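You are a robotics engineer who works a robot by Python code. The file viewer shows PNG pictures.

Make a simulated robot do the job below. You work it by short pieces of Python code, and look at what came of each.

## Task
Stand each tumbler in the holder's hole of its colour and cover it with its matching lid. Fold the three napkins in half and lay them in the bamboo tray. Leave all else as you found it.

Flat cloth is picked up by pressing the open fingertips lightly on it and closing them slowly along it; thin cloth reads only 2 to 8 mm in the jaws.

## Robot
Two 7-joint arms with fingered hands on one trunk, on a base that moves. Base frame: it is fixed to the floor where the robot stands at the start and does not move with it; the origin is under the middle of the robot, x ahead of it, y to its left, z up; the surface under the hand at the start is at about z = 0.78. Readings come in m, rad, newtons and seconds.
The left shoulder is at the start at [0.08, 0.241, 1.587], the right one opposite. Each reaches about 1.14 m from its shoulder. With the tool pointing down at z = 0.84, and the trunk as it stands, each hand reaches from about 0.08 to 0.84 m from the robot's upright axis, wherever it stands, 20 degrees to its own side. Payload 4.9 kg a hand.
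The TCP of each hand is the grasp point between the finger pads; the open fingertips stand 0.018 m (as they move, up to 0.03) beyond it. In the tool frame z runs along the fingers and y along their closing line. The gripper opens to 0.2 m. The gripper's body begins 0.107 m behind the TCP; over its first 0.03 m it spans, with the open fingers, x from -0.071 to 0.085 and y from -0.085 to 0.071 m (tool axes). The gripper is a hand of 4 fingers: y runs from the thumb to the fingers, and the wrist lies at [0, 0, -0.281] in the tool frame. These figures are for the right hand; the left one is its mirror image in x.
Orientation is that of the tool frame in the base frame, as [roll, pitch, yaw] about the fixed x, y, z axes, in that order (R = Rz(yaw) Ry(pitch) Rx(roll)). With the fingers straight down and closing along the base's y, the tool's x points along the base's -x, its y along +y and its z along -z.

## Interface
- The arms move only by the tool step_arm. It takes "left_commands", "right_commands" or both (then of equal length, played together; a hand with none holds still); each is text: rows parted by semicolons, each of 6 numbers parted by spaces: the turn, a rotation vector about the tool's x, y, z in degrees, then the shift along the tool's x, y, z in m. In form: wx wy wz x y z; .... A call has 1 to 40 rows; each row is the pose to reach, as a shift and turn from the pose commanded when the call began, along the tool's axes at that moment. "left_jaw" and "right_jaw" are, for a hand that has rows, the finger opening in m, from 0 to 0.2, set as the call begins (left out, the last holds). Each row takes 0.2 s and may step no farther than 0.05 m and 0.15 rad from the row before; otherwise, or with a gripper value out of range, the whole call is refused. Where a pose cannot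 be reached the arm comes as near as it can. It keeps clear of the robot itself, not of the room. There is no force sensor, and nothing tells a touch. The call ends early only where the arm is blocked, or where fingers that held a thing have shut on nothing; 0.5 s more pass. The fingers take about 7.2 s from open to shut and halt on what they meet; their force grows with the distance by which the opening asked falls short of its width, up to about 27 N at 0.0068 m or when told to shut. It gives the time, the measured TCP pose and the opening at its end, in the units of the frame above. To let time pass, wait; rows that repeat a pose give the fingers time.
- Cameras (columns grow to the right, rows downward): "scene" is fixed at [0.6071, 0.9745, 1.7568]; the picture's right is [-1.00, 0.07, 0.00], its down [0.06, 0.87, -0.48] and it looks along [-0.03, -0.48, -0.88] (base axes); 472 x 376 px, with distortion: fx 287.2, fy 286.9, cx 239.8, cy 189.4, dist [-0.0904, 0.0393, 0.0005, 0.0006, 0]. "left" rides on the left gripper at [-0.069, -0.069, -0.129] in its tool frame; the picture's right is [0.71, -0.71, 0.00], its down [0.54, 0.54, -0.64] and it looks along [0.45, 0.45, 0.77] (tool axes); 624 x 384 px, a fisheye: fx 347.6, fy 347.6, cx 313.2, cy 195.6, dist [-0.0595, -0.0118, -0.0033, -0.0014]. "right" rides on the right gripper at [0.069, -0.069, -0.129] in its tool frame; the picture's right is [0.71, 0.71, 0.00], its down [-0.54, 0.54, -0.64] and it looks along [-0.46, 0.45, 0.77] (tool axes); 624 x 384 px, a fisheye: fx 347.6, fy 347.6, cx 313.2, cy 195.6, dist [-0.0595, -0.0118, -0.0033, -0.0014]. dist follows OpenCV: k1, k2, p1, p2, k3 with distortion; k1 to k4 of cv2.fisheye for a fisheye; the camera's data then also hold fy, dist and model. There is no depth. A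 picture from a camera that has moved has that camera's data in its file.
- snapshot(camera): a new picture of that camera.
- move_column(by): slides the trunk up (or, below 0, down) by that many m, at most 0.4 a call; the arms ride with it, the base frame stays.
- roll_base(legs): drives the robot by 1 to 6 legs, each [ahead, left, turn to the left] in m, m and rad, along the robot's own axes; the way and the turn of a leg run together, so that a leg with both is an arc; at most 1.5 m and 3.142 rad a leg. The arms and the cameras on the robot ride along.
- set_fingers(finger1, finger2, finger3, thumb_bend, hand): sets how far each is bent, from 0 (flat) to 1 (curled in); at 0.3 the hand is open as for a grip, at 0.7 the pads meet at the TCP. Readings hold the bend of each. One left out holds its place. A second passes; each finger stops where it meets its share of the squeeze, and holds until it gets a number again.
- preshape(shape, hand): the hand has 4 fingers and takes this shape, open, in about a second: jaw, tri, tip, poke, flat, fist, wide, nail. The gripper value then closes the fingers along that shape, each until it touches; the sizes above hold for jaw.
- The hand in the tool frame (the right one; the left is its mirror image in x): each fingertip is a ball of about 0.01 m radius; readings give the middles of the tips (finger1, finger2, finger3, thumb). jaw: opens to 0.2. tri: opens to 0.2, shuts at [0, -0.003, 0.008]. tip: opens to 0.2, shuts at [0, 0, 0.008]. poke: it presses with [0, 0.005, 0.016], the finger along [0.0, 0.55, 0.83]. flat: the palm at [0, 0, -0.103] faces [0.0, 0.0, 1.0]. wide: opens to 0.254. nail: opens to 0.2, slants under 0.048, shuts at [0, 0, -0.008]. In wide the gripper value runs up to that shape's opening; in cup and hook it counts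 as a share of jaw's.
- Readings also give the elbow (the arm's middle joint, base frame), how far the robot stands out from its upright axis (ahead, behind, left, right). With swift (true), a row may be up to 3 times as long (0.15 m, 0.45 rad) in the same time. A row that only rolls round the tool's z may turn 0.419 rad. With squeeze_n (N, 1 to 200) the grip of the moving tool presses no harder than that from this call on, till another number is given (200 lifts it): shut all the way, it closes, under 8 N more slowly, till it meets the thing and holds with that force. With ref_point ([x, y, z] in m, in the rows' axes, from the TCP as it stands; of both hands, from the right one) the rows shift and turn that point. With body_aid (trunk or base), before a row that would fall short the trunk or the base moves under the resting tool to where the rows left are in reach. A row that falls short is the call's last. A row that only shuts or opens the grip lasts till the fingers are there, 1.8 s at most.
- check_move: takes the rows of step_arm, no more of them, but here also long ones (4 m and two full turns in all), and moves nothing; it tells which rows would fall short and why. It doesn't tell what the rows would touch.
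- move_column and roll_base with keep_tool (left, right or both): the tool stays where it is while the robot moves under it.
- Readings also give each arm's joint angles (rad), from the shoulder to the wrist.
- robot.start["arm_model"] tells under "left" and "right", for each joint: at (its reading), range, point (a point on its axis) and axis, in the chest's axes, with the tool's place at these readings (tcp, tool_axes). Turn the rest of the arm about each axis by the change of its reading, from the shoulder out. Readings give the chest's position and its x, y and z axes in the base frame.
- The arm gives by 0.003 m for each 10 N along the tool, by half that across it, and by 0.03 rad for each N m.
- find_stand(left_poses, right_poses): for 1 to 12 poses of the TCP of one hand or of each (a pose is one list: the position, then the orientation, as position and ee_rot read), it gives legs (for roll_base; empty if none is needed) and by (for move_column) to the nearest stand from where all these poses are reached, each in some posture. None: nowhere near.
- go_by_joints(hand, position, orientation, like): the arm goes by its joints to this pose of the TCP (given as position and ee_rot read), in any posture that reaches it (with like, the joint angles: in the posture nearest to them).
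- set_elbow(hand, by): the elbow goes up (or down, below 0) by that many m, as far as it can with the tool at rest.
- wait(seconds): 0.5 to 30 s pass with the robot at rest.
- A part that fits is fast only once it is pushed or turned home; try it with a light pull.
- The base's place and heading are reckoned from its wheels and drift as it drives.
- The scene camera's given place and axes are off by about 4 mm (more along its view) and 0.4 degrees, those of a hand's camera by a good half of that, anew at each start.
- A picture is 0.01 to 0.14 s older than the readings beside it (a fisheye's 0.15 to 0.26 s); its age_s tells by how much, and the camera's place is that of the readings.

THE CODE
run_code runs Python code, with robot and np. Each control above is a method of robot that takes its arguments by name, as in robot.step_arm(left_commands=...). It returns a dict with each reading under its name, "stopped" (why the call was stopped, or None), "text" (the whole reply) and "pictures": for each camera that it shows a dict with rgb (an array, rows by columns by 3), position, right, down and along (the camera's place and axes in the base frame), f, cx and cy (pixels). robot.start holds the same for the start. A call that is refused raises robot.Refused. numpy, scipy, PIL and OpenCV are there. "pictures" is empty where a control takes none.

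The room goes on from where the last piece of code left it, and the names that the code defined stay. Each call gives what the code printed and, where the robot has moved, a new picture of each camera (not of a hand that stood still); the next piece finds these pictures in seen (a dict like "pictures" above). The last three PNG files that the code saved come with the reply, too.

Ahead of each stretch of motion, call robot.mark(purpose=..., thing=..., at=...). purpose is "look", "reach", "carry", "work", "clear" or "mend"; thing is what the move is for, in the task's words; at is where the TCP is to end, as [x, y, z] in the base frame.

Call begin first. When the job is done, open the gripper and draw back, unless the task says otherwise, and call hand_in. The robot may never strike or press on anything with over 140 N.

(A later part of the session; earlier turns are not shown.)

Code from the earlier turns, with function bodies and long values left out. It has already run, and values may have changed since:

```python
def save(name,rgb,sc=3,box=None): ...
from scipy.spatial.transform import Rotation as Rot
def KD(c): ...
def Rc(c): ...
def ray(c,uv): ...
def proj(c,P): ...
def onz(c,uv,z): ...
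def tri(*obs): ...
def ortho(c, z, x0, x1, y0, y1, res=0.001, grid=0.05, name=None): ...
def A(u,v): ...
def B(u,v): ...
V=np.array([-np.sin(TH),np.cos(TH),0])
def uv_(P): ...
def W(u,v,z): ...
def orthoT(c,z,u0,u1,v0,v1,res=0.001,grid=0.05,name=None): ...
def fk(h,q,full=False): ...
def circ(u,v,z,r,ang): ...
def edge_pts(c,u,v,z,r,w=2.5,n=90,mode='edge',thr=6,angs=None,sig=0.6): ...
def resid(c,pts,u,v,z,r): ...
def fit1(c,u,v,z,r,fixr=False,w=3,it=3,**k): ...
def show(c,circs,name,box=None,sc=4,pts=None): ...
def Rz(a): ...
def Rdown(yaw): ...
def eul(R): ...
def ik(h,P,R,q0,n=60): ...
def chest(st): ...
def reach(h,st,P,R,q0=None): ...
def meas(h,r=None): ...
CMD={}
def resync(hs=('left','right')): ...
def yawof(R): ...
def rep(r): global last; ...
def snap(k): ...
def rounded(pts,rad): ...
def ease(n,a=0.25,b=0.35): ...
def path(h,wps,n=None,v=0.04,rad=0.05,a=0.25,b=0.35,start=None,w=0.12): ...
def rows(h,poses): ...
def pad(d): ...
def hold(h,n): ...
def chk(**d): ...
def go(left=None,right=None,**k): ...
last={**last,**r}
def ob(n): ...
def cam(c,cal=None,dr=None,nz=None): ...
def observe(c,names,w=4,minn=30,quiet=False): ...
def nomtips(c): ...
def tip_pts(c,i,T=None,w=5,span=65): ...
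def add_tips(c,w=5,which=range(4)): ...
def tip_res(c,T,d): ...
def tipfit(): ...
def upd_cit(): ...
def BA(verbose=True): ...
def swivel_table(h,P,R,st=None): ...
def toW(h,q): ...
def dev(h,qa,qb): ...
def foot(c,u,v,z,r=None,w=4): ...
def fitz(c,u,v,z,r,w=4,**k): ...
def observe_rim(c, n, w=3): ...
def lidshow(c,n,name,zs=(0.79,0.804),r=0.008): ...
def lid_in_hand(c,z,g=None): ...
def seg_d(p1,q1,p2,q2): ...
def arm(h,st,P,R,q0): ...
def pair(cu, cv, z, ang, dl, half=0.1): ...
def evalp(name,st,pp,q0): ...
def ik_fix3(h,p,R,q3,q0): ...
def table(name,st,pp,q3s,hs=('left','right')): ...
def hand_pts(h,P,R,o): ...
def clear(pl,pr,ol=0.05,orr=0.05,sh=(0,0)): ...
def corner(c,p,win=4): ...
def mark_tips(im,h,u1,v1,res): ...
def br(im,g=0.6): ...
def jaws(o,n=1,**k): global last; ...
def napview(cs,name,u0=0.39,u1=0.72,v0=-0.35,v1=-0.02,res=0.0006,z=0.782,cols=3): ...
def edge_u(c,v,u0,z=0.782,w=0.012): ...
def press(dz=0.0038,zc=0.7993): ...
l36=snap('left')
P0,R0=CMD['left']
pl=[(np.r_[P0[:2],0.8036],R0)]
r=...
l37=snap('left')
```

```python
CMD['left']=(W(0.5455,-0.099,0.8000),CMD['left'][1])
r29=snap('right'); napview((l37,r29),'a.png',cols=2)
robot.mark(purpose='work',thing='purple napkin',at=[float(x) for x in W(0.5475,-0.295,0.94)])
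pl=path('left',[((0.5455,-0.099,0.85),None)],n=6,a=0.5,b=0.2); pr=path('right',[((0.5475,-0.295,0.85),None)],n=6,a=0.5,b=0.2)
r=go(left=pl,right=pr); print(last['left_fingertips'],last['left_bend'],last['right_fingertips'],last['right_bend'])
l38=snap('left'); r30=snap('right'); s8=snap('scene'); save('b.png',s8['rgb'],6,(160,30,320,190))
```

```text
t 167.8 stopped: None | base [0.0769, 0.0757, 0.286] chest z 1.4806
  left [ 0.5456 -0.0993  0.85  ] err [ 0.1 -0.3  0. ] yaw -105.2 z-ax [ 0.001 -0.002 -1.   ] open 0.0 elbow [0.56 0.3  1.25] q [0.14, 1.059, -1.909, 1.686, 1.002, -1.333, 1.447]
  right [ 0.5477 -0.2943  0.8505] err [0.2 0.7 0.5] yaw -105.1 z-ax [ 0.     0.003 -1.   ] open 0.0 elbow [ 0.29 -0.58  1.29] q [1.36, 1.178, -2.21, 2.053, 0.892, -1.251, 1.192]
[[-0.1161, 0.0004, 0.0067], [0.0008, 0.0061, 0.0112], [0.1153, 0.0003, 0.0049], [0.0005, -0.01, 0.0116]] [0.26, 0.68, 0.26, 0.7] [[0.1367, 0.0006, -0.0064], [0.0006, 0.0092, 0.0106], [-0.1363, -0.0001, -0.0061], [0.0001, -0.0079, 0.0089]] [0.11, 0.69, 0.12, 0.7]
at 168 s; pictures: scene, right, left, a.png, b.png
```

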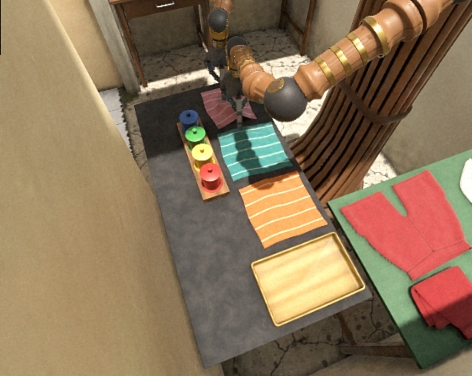

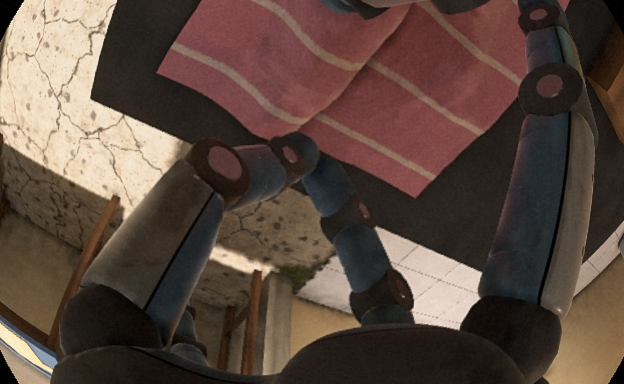

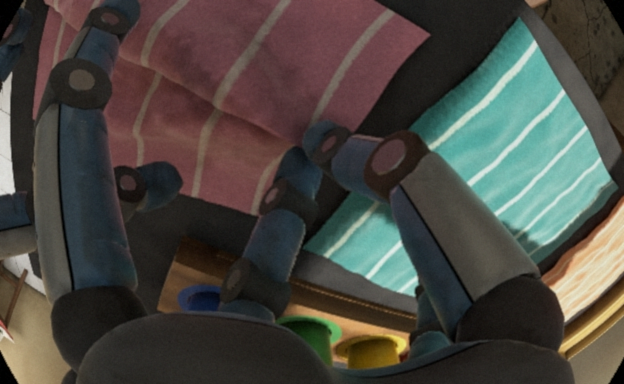

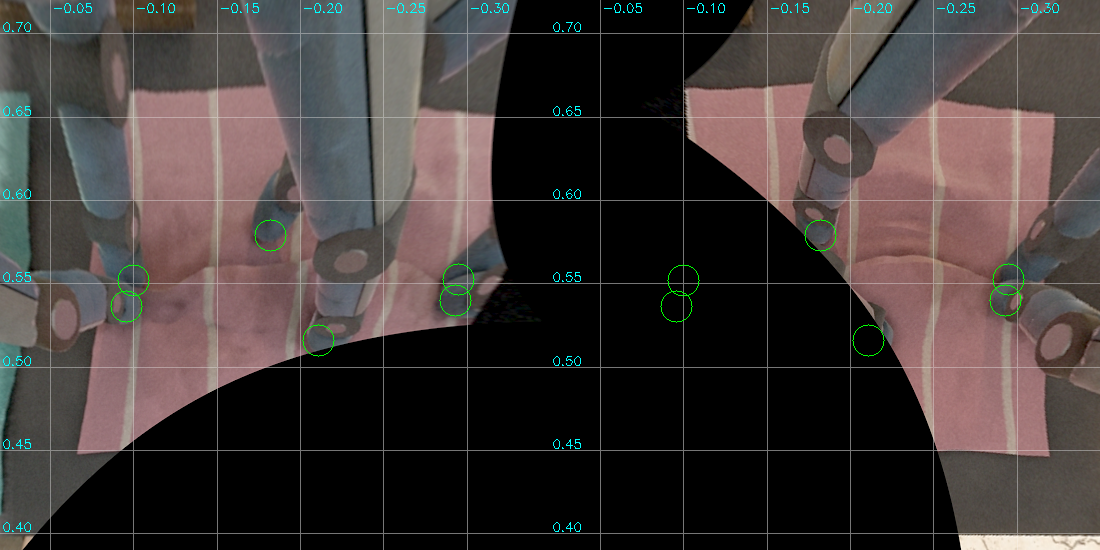

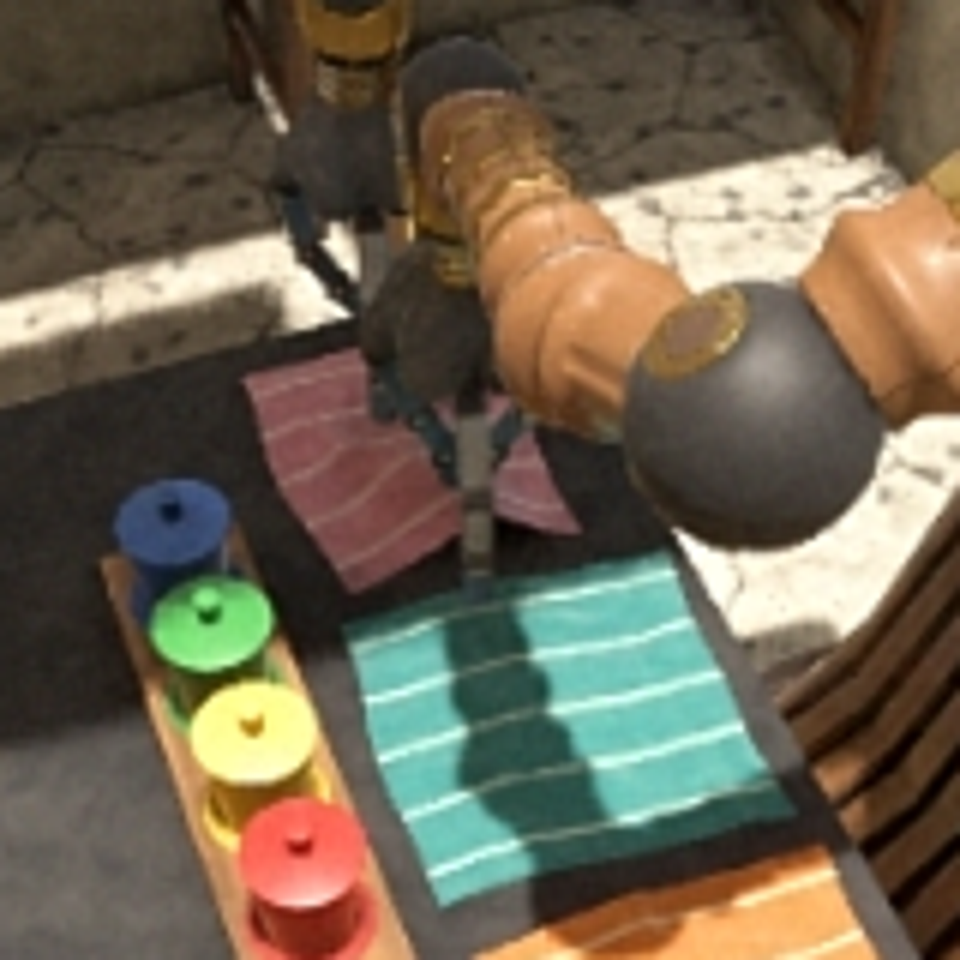

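```python
save('a.png',br(r30['rgb']),3.6,(130,0,530,260)); save('b.png',br(l38['rgb']),3.2,(20,0,470,260))
```

```text
at 168 s; pictures: a.png, b.png
```

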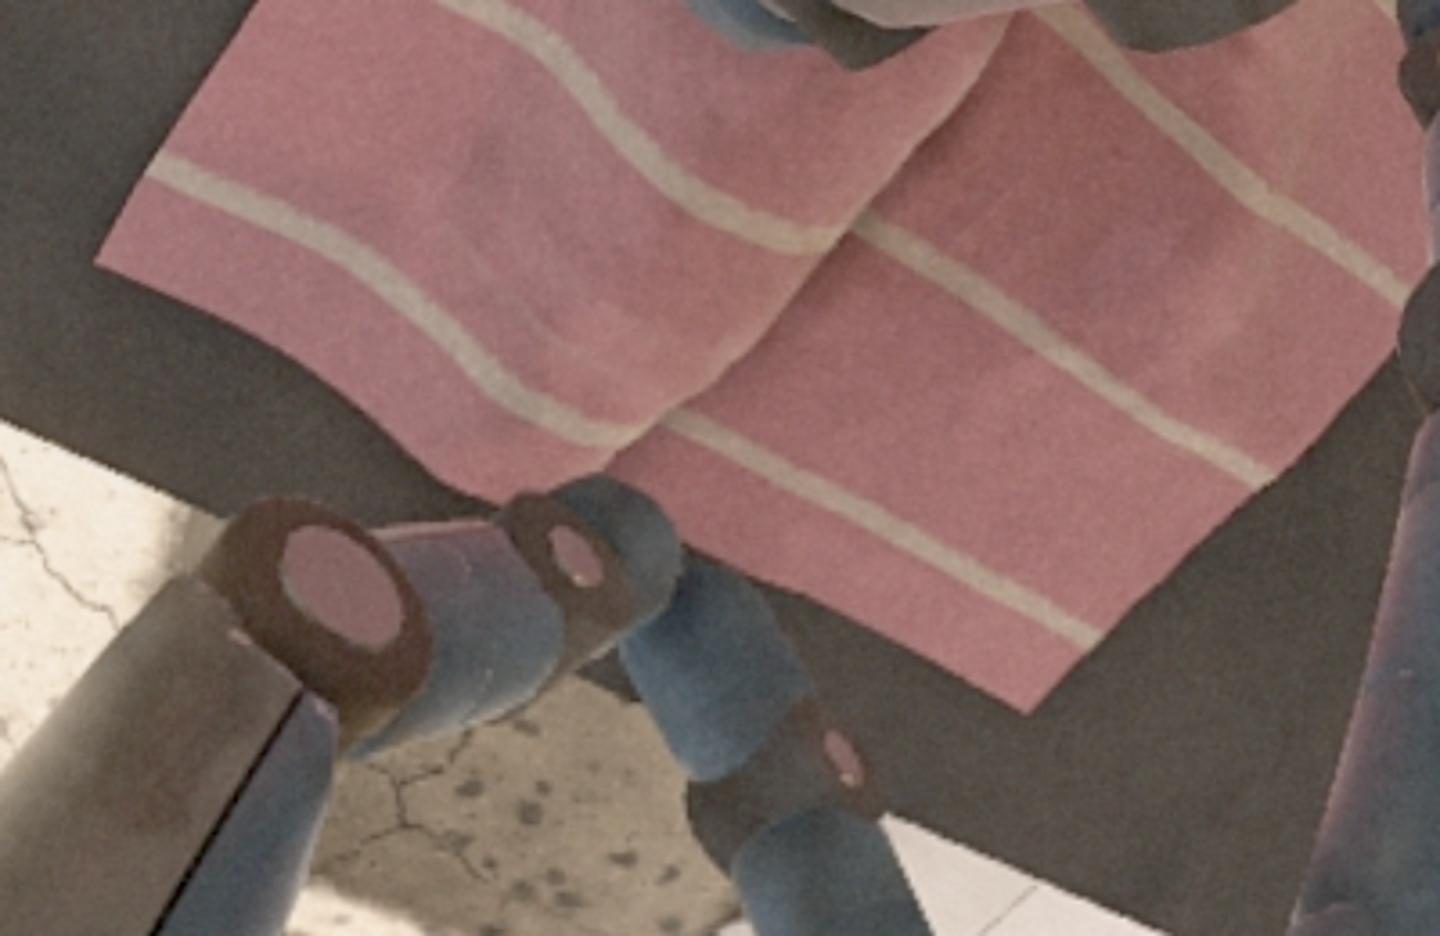

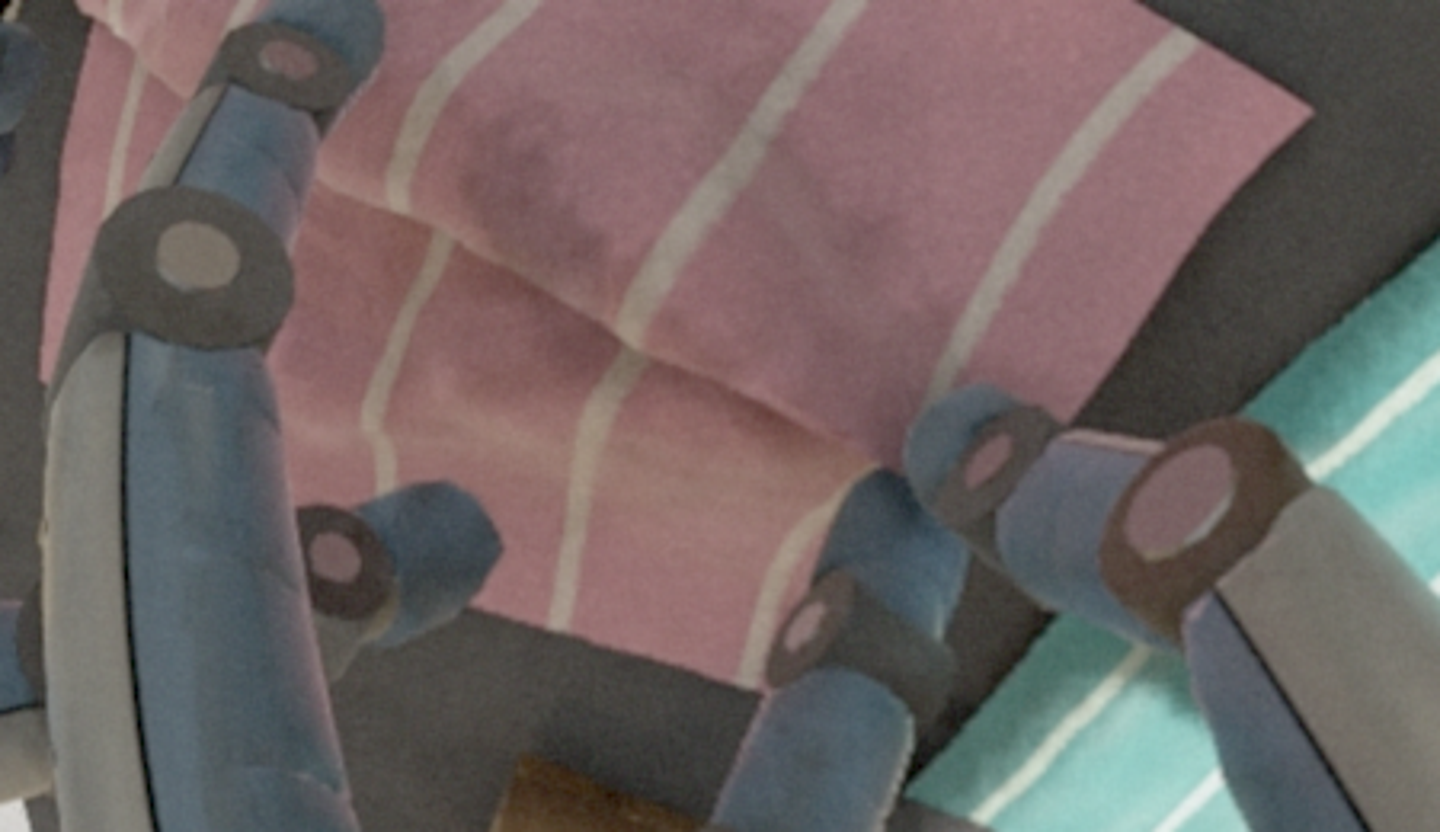

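```python
def Z_(p,sc,o): return ((p[0]+.5)/sc-.5+o[0],(p[1]+.5)/sc-.5+o[1])
P,e=tri((cam(r30),Z_((628,437),3.6,(130,0))),(cam(l38),Z_((120,35),3.2,(20,0)))); print('crest stripe1',uv_(P),e)
for z in(0.80,0.81,0.82): print(z,uv_(onz(cam(r30),Z_((628,437),3.6,(130,0)),z)),uv_(onz(cam(r30),Z_((835,235),3.6,(130,0)),z)),uv_(onz(cam(l38),Z_((402,210),3.2,(20,0)),z)))
for n,p in(('near corner',(95,262)),('near s1',(152,165)),('far s1',(1095,642)),('far corner',(1027,713)),('far s2',(1270,480))): print(n,uv_(onz(cam(r30),Z_(p,3.6,(130,0)),0.782)))
for n,p in(('near corner',(1313,112)),('near s5',(1188,35)),('far s5',(750,685)),('far s4',(560,630))): print(n,uv_(onz(cam(l38),Z_(p,3.2,(20,0)),0.782)))
```

```text
crest stripe1 [ 0.5491 -0.3022  0.7796] [1.0, 1.0]
0.8 [ 0.5434 -0.2934  0.8   ] [ 0.553 -0.247  0.8  ] [ 0.5562 -0.2016  0.8   ]
0.81 [ 0.541  -0.2887  0.81  ] [ 0.55  -0.245  0.81 ] [ 0.5509 -0.1983  0.81  ]
0.82 [ 0.5386 -0.2841  0.82  ] [ 0.5471 -0.243   0.82  ] [ 0.5456 -0.1951  0.82  ]
near corner [ 0.4455 -0.3133  0.782 ]
near s1 [ 0.4494 -0.2918  0.782 ]
far s1 [ 0.6538 -0.2931  0.782 ]
far corner [ 0.6533 -0.3155  0.782 ]
far s2 [ 0.6601 -0.2421  0.782 ]
near corner [ 0.464  -0.0616  0.782 ]
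near s5 [ 0.4657 -0.0897  0.782 ]
far s5 [ 0.6471 -0.0903  0.782 ]
far s4 [ 0.6546 -0.1393  0.782 ]
at 168 s; pictures: none, as the robot has not moved
```

```python
robot.mark(purpose='mend',thing='purple napkin',at=[float(x) for x in W(0.552,-0.293,0.80)])
CMD['right']=(CMD['right'][0]+[0,0,0.0004],CMD['right'][1])
pr=hold('right',7)+path('right',[((0.552,-0.293,0.83),None),((0.552,-0.293,0.8002),None)],n=7,rad=0.01,b=0.6)
pl=hold('left',7)+path('left',[((0.548,-0.099,0.828),None)],n=7)
r=go(left=pl,right=pr,right_jaw=0.062); print(last['left_fingertips'],last['left_bend'],last['right_fingertips'],last['right_bend'])
l39=snap('left'); r31=snap('right'); save('a.png',br(r31['rgb']),3.4,(80,0,520,290)); napview((l39,r31),'b.png',cols=2)
```

```text
t 171.8 stopped: None | base [0.0769, 0.0757, 0.286] chest z 1.4811
  left [ 0.5479 -0.0992  0.8276] err [-0.1 -0.2 -0.4] yaw -105.2 z-ax [ 0.001 -0.002 -1.   ] open 0.0 elbow [0.55 0.3  1.24] q [0.133, 1.031, -1.92, 1.635, 0.983, -1.306, 1.424]
  right [ 0.5521 -0.2924  0.8003] err [0.1 0.6 0.1] yaw -105.1 z-ax [ 0.002  0.002 -1.   ] open 0.0617 elbow [ 0.29 -0.57  1.26] q [1.335, 1.115, -2.251, 1.939, 0.846, -1.189, 1.169]
[[-0.1161, 0.0004, 0.0067], [0.0008, 0.0061, 0.0112], [0.1153, 0.0003, 0.0049], [0.0005, -0.01, 0.0116]] [0.26, 0.68, 0.26, 0.7] [[0.1453, 0.0, -0.0115], [-0.001, 0.0408, 0.008], [-0.147, 0.0007, -0.0136], [0.0002, -0.0417, 0.0083]] [0.0, 0.58, 0.0, 0.57]
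at 172 s; pictures: scene, right, left, a.png, b.png
```

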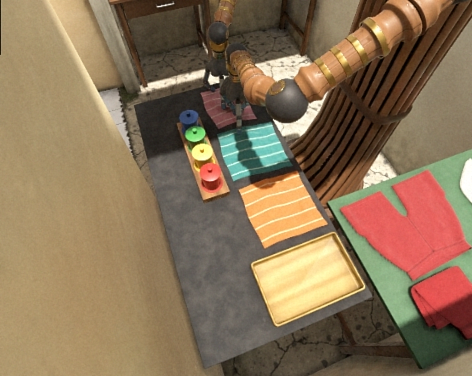

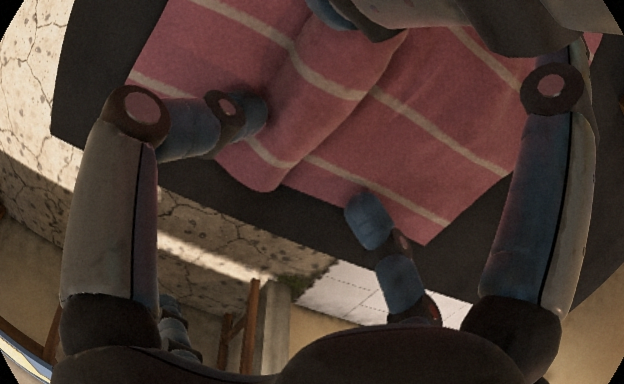

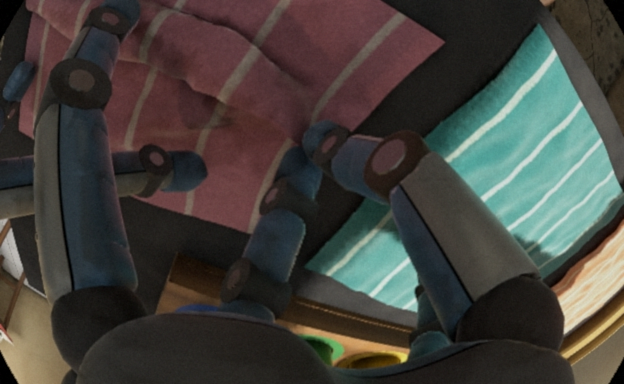

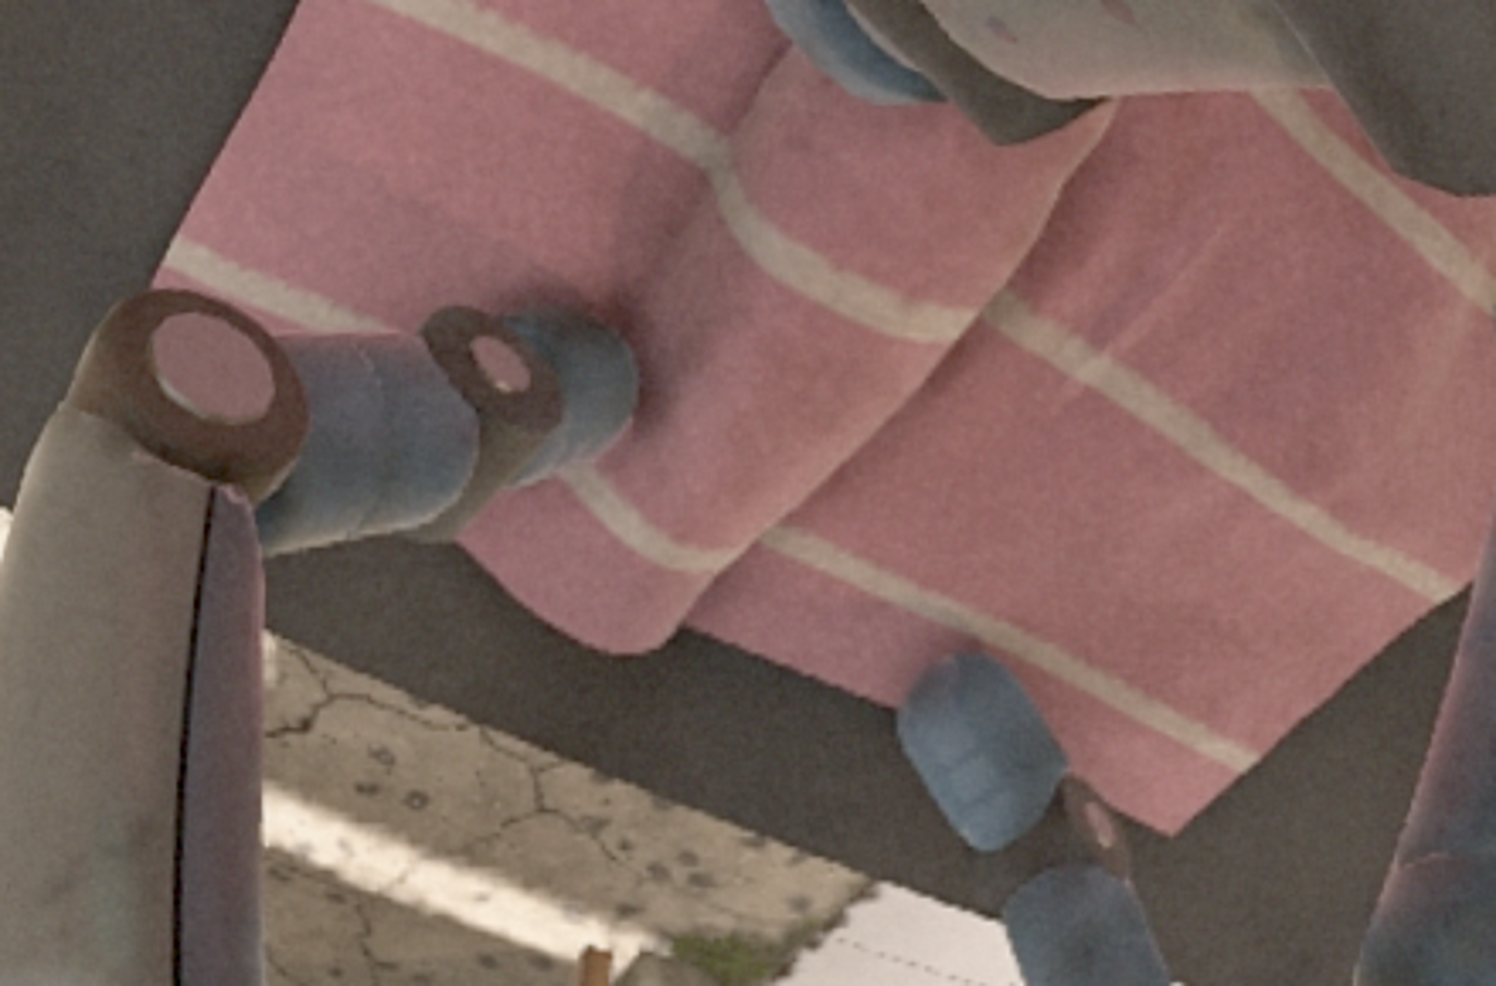

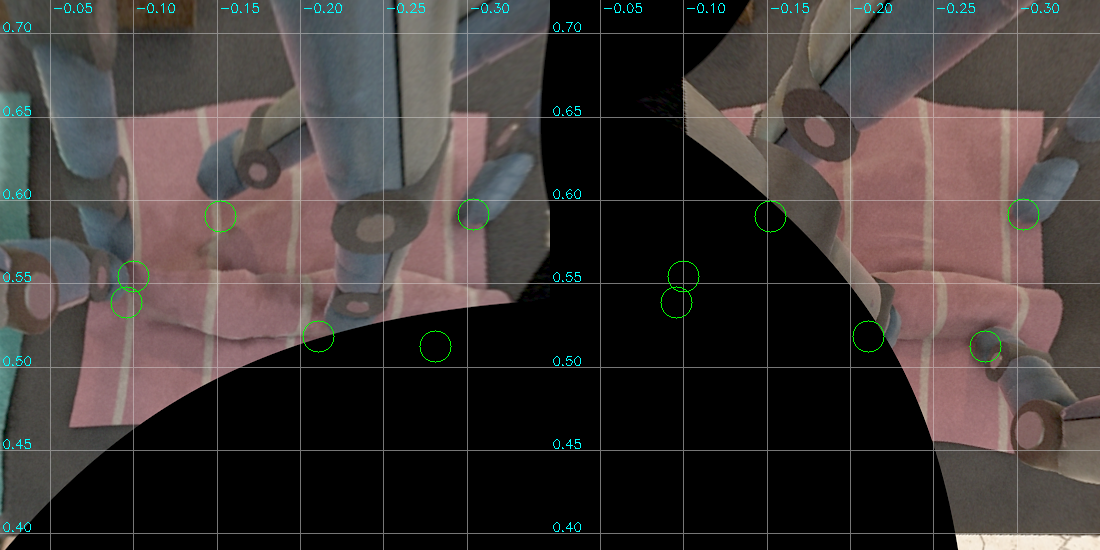

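```python
def tilt(R,ax,deg): return Rot.from_rotvec(np.radians(deg)*ax).as_matrix()@R
P0,R0=CMD['right']; R1=tilt(R0,V,0.35); print(uv_(R1[:,2]))
r=go(right=[(P0,R1)]*12,right_jaw=0.0,squeeze_n=14); print(last['left_fingertips'],last['left_bend'],last['right_fingertips'],last['right_bend'])
l40=snap('left'); r32=snap('right'); save('a.png',br(r32['rgb']),3.4,(80,0,520,290)); napview((l40,r32),'b.png',cols=2)
```

```text
[-0.0055  0.004  -1.    ]
t 174.7 stopped: None | base [0.0769, 0.0757, 0.286] chest z 1.4811
  left [ 0.5479 -0.0991  0.8276] err [-0.1 -0.1 -0.4] yaw -105.2 z-ax [ 0.001 -0.002 -1.   ] open 0.0 elbow [0.55 0.3  1.24] q [0.131, 1.031, -1.92, 1.635, 0.983, -1.306, 1.422]
  right [ 0.5526 -0.292   0.8018] err [0.6 1.  1.6] yaw -105.1 z-ax [ 0.     0.003 -1.   ] open 0.0 elbow [ 0.29 -0.57  1.26] q [1.333, 1.117, -2.25, 1.941, 0.848, -1.19, 1.169]
[[-0.1161, 0.0004, 0.0067], [0.0008, 0.0061, 0.0112], [0.1153, 0.0003, 0.0049], [0.0005, -0.01, 0.0116]] [0.26, 0.68, 0.26, 0.7] [[0.1352, -0.0003, -0.0041], [-0.0002, 0.0104, 0.0095], [-0.1375, 0.0002, -0.0078], [-0.0007, -0.0068, 0.0075]] [0.12, 0.69, 0.11, 0.7]
at 175 s; pictures: scene, right, a.png, b.png
```

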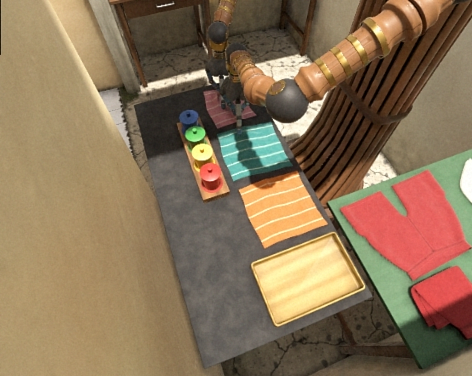

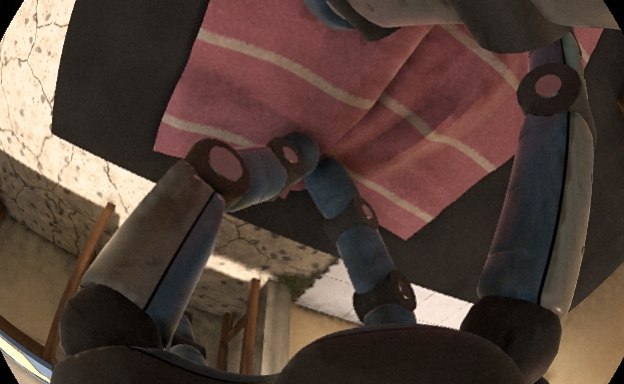

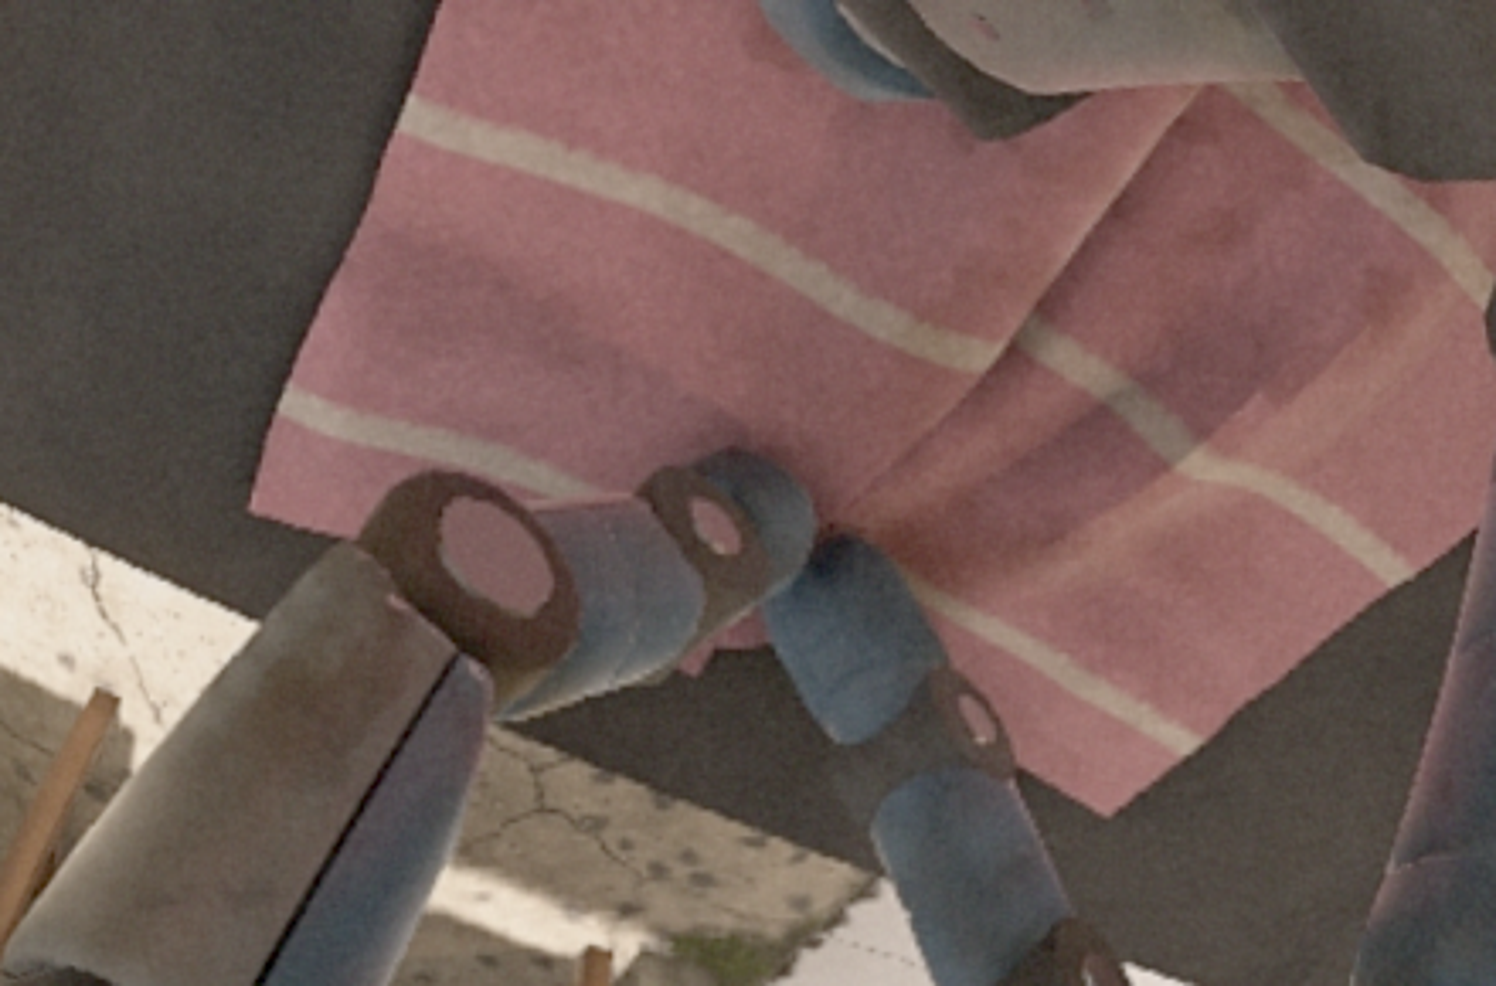

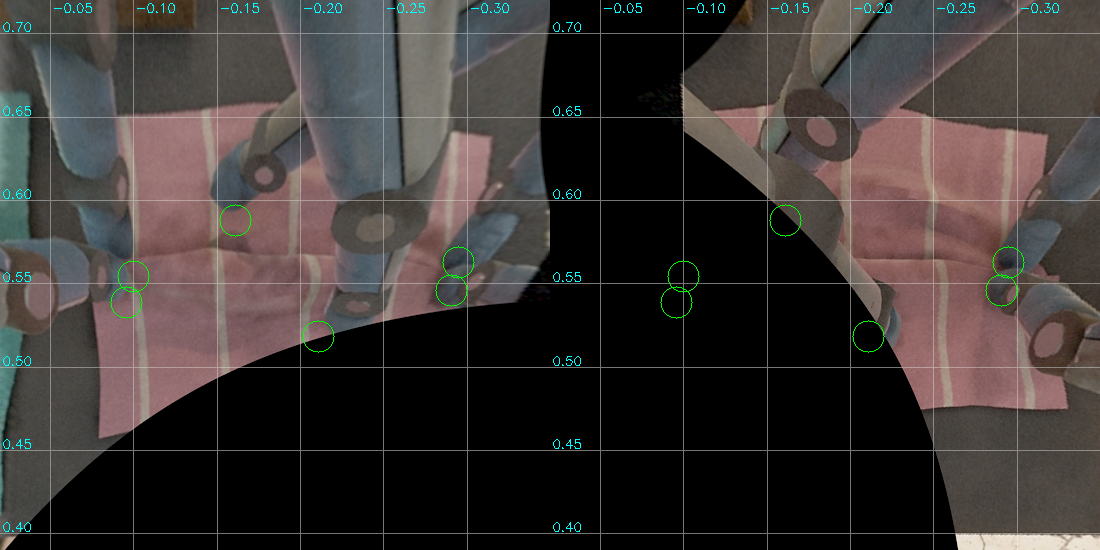

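```python
robot.mark(purpose='work',thing='purple napkin',at=[float(x) for x in W(0.552,-0.293,0.94)])
pl=hold('left',4)+path('left',[((0.55,-0.099,0.86),None)],n=8,a=0.5,b=0.2); pr=hold('right',2)+path('right',[((0.552,-0.293,0.86),None)],n=10,a=0.5,b=0.2)
r=go(left=pl,right=pr); print(last['left_fingertips'],last['left_bend'],last['right_fingertips'],last['right_bend'])
l41=snap('left'); r33=snap('right'); s9=snap('scene'); save('b.png',s9['rgb'],6,(160,30,320,190)); save('a.png',br(r33['rgb']),3.4,(80,0,520,290))
```

```text
t 177.7 stopped: None | base [0.0769, 0.0757, 0.286] chest z 1.4807
  left [ 0.5499 -0.0994  0.8597] err [-0.1 -0.4 -0.3] yaw -105.2 z-ax [ 0.001 -0.002 -1.   ] open 0.0 elbow [0.56 0.3  1.25] q [0.141, 1.072, -1.899, 1.695, 1.014, -1.344, 1.443]
  right [ 0.5522 -0.2924  0.8599] err [ 0.2  0.6 -0.1] yaw -105.1 z-ax [ 0.     0.003 -1.   ] open 0.0 elbow [ 0.29 -0.58  1.29] q [1.349, 1.189, -2.194, 2.061, 0.908, -1.26, 1.201]
[[-0.1161, 0.0004, 0.0067], [0.0008, 0.0061, 0.0112], [0.1153, 0.0003, 0.0049], [0.0005, -0.01, 0.0116]] [0.26, 0.68, 0.26, 0.7] [[0.1162, -0.0006, 0.0064], [-0.0002, 0.0104, 0.0095], [-0.1153, 0.0007, 0.0061], [-0.0007, -0.0068, 0.0075]] [0.26, 0.69, 0.26, 0.7]
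at 178 s; pictures: scene, right, left, b.png, a.png
```

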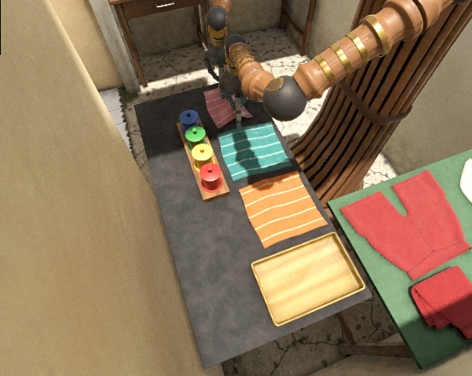

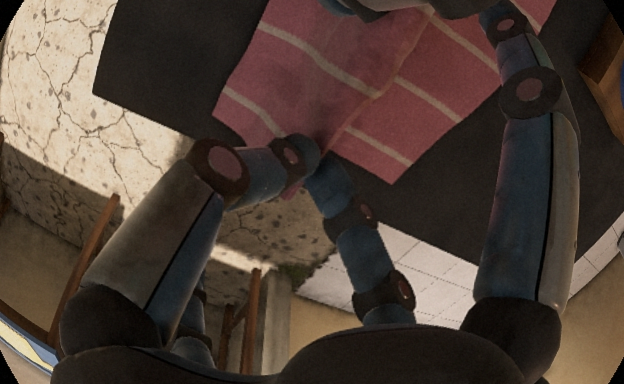

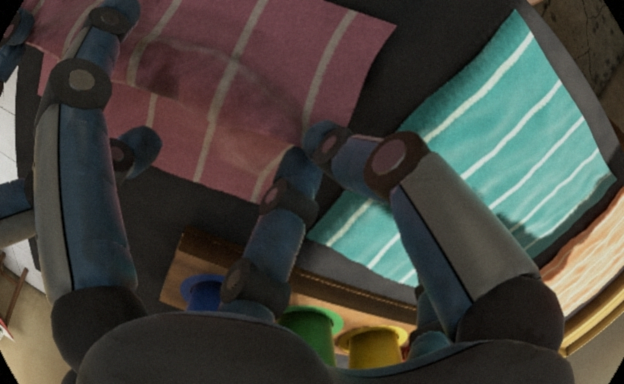

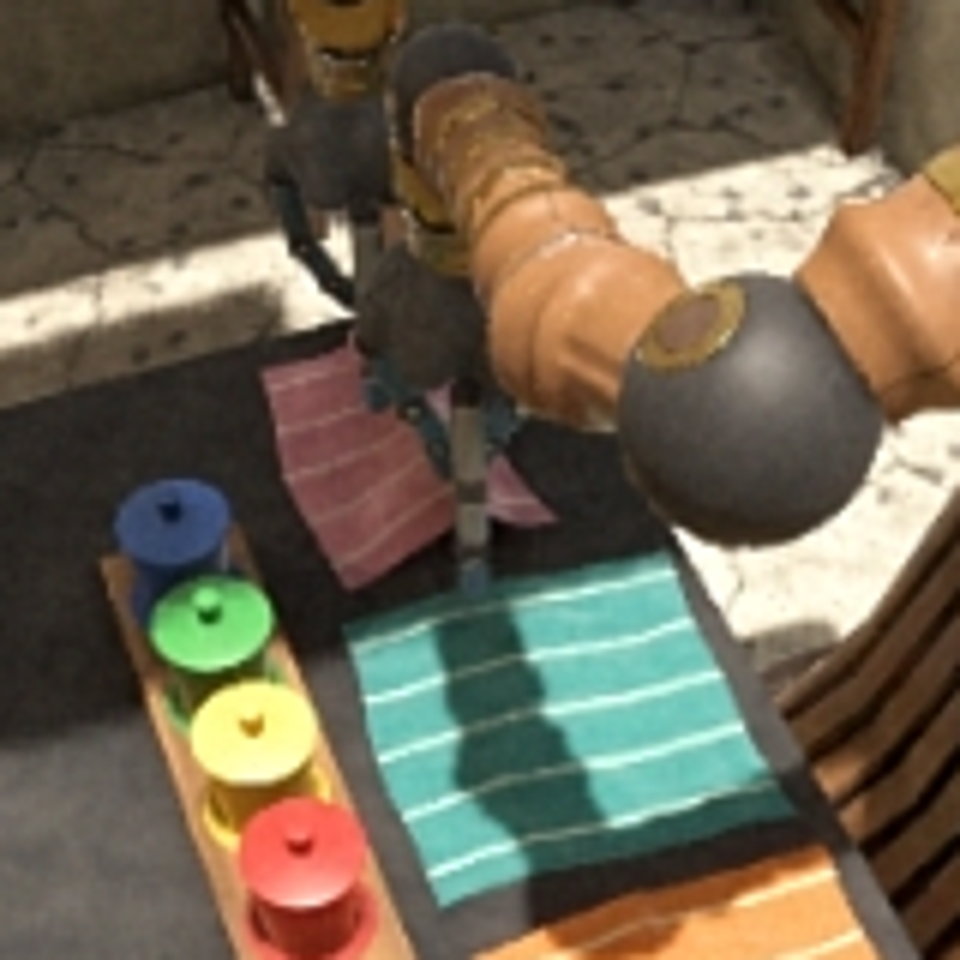

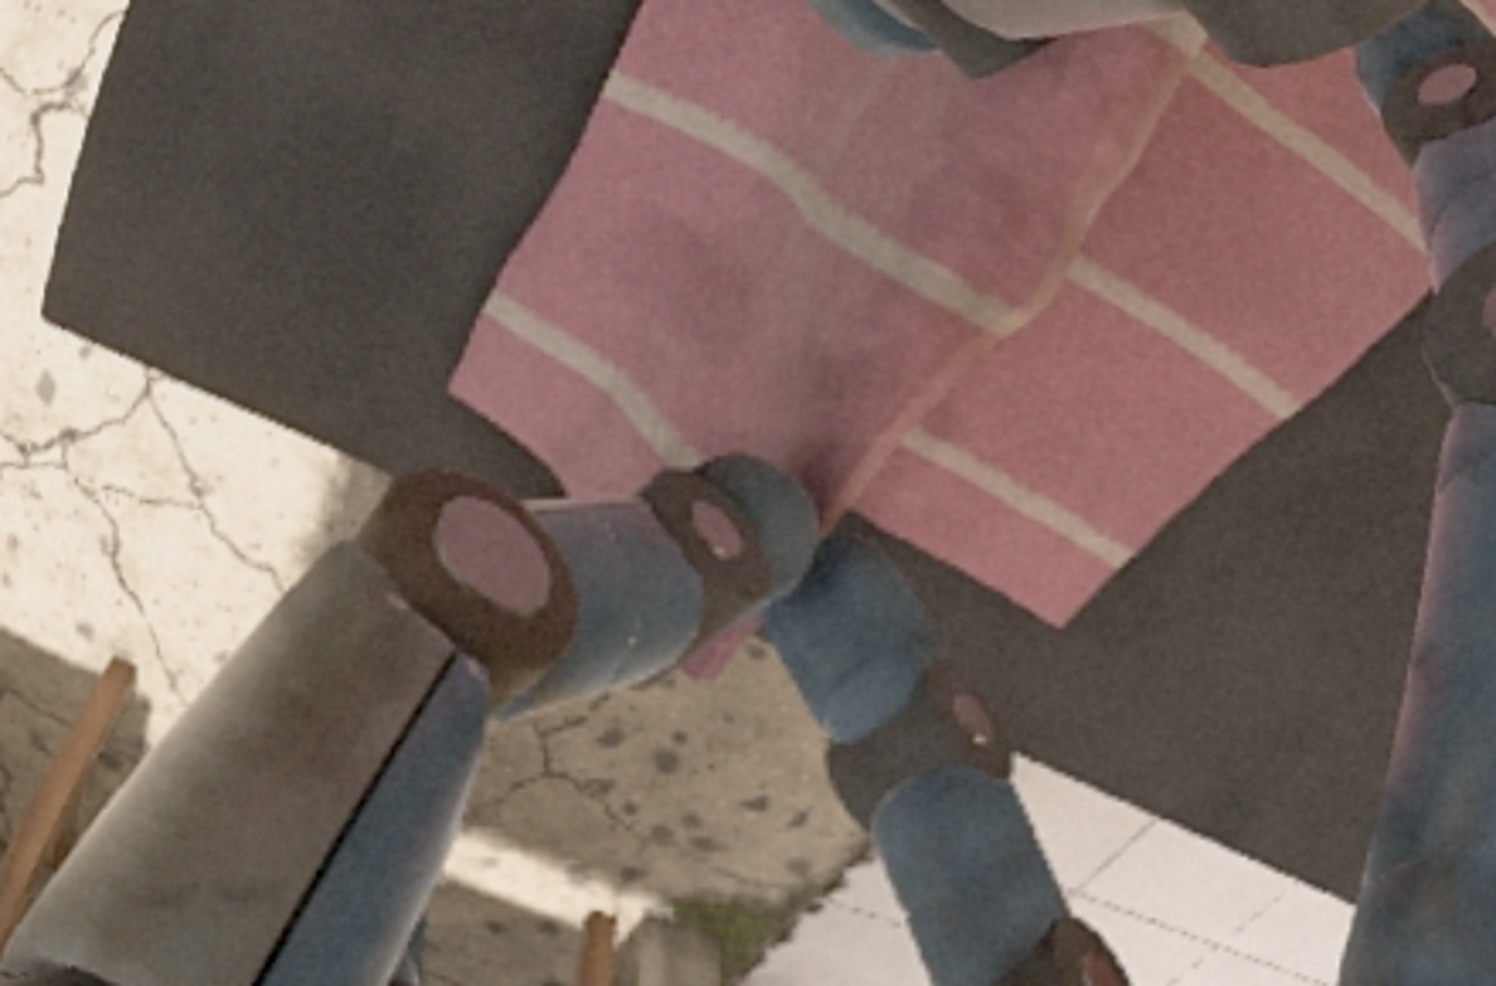

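```python
pl=path('left',[((0.55,-0.099,0.93),None),((0.532,-0.049,0.957),None)],n=9,rad=0.04); pr=path('right',[((0.552,-0.293,0.93),None),((0.534,-0.243,0.957),None)],n=9,rad=0.04)
c=chk(left=pl,right=pr)
if 'every row is in reach' in c['text']:
    r=go(left=pl,right=pr); print(last['left_fingertips'],last['left_bend'],last['right_fingertips'],last['right_bend'])
l42=snap('left'); r34=snap('right'); s10=snap('scene'); save('b.png',s10['rgb'],6,(160,30,320,190)); save('a.png',br(r34['rgb']),3.4,(80,0,520,290))
```

```text
check: every row is in reach
left fingertips at the last pose, as now bent (base frame): [[0.526, -0.01, 0.951], [0.529, 0.107, 0.946], [0.521, 0.221, 0.951], [0.513, 0.105, 0.946]]
right fingertips at the last pose, as now bent (base frame): [[0.577, 0.037, 0.95], [0.591, -0.079, 0.947], [0.584, -0.194, 0.95], [0.574, -0.079, 0.949]]
t 180.0 stopped: None | base [0.0769, 0.0757, 0.286] chest z 1.4807
  left [ 0.5317 -0.0489  0.9569] err [-0.3  0.1 -0.1] yaw -105.2 z-ax [ 0.001 -0.002 -1.   ] open 0.0 elbow [0.58 0.36 1.3 ] q [0.283, 1.169, -1.864, 1.981, 1.08, -1.48, 1.524]
  right [ 0.5335 -0.2424  0.9562] err [-0.5  0.6 -0.8] yaw -105.1 z-ax [ 0.002  0.002 -1.   ] open 0.0 elbow [ 0.31 -0.59  1.32] q [1.306, 1.248, -2.08, 2.288, 0.986, -1.424, 1.367]
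[[-0.1161, 0.0004, 0.0067], [0.0008, 0.0061, 0.0112], [0.1153, 0.0003, 0.0049], [0.0005, -0.01, 0.0116]] [0.26, 0.68, 0.26, 0.7] [[0.1162, -0.0006, 0.0064], [-0.0002, 0.0104, 0.0095], [-0.1153, 0.0007, 0.0061], [-0.0007, -0.0068, 0.0075]] [0.26, 0.69, 0.26, 0.7]
at 180 s; pictures: scene, right, left, b.png, a.png
```

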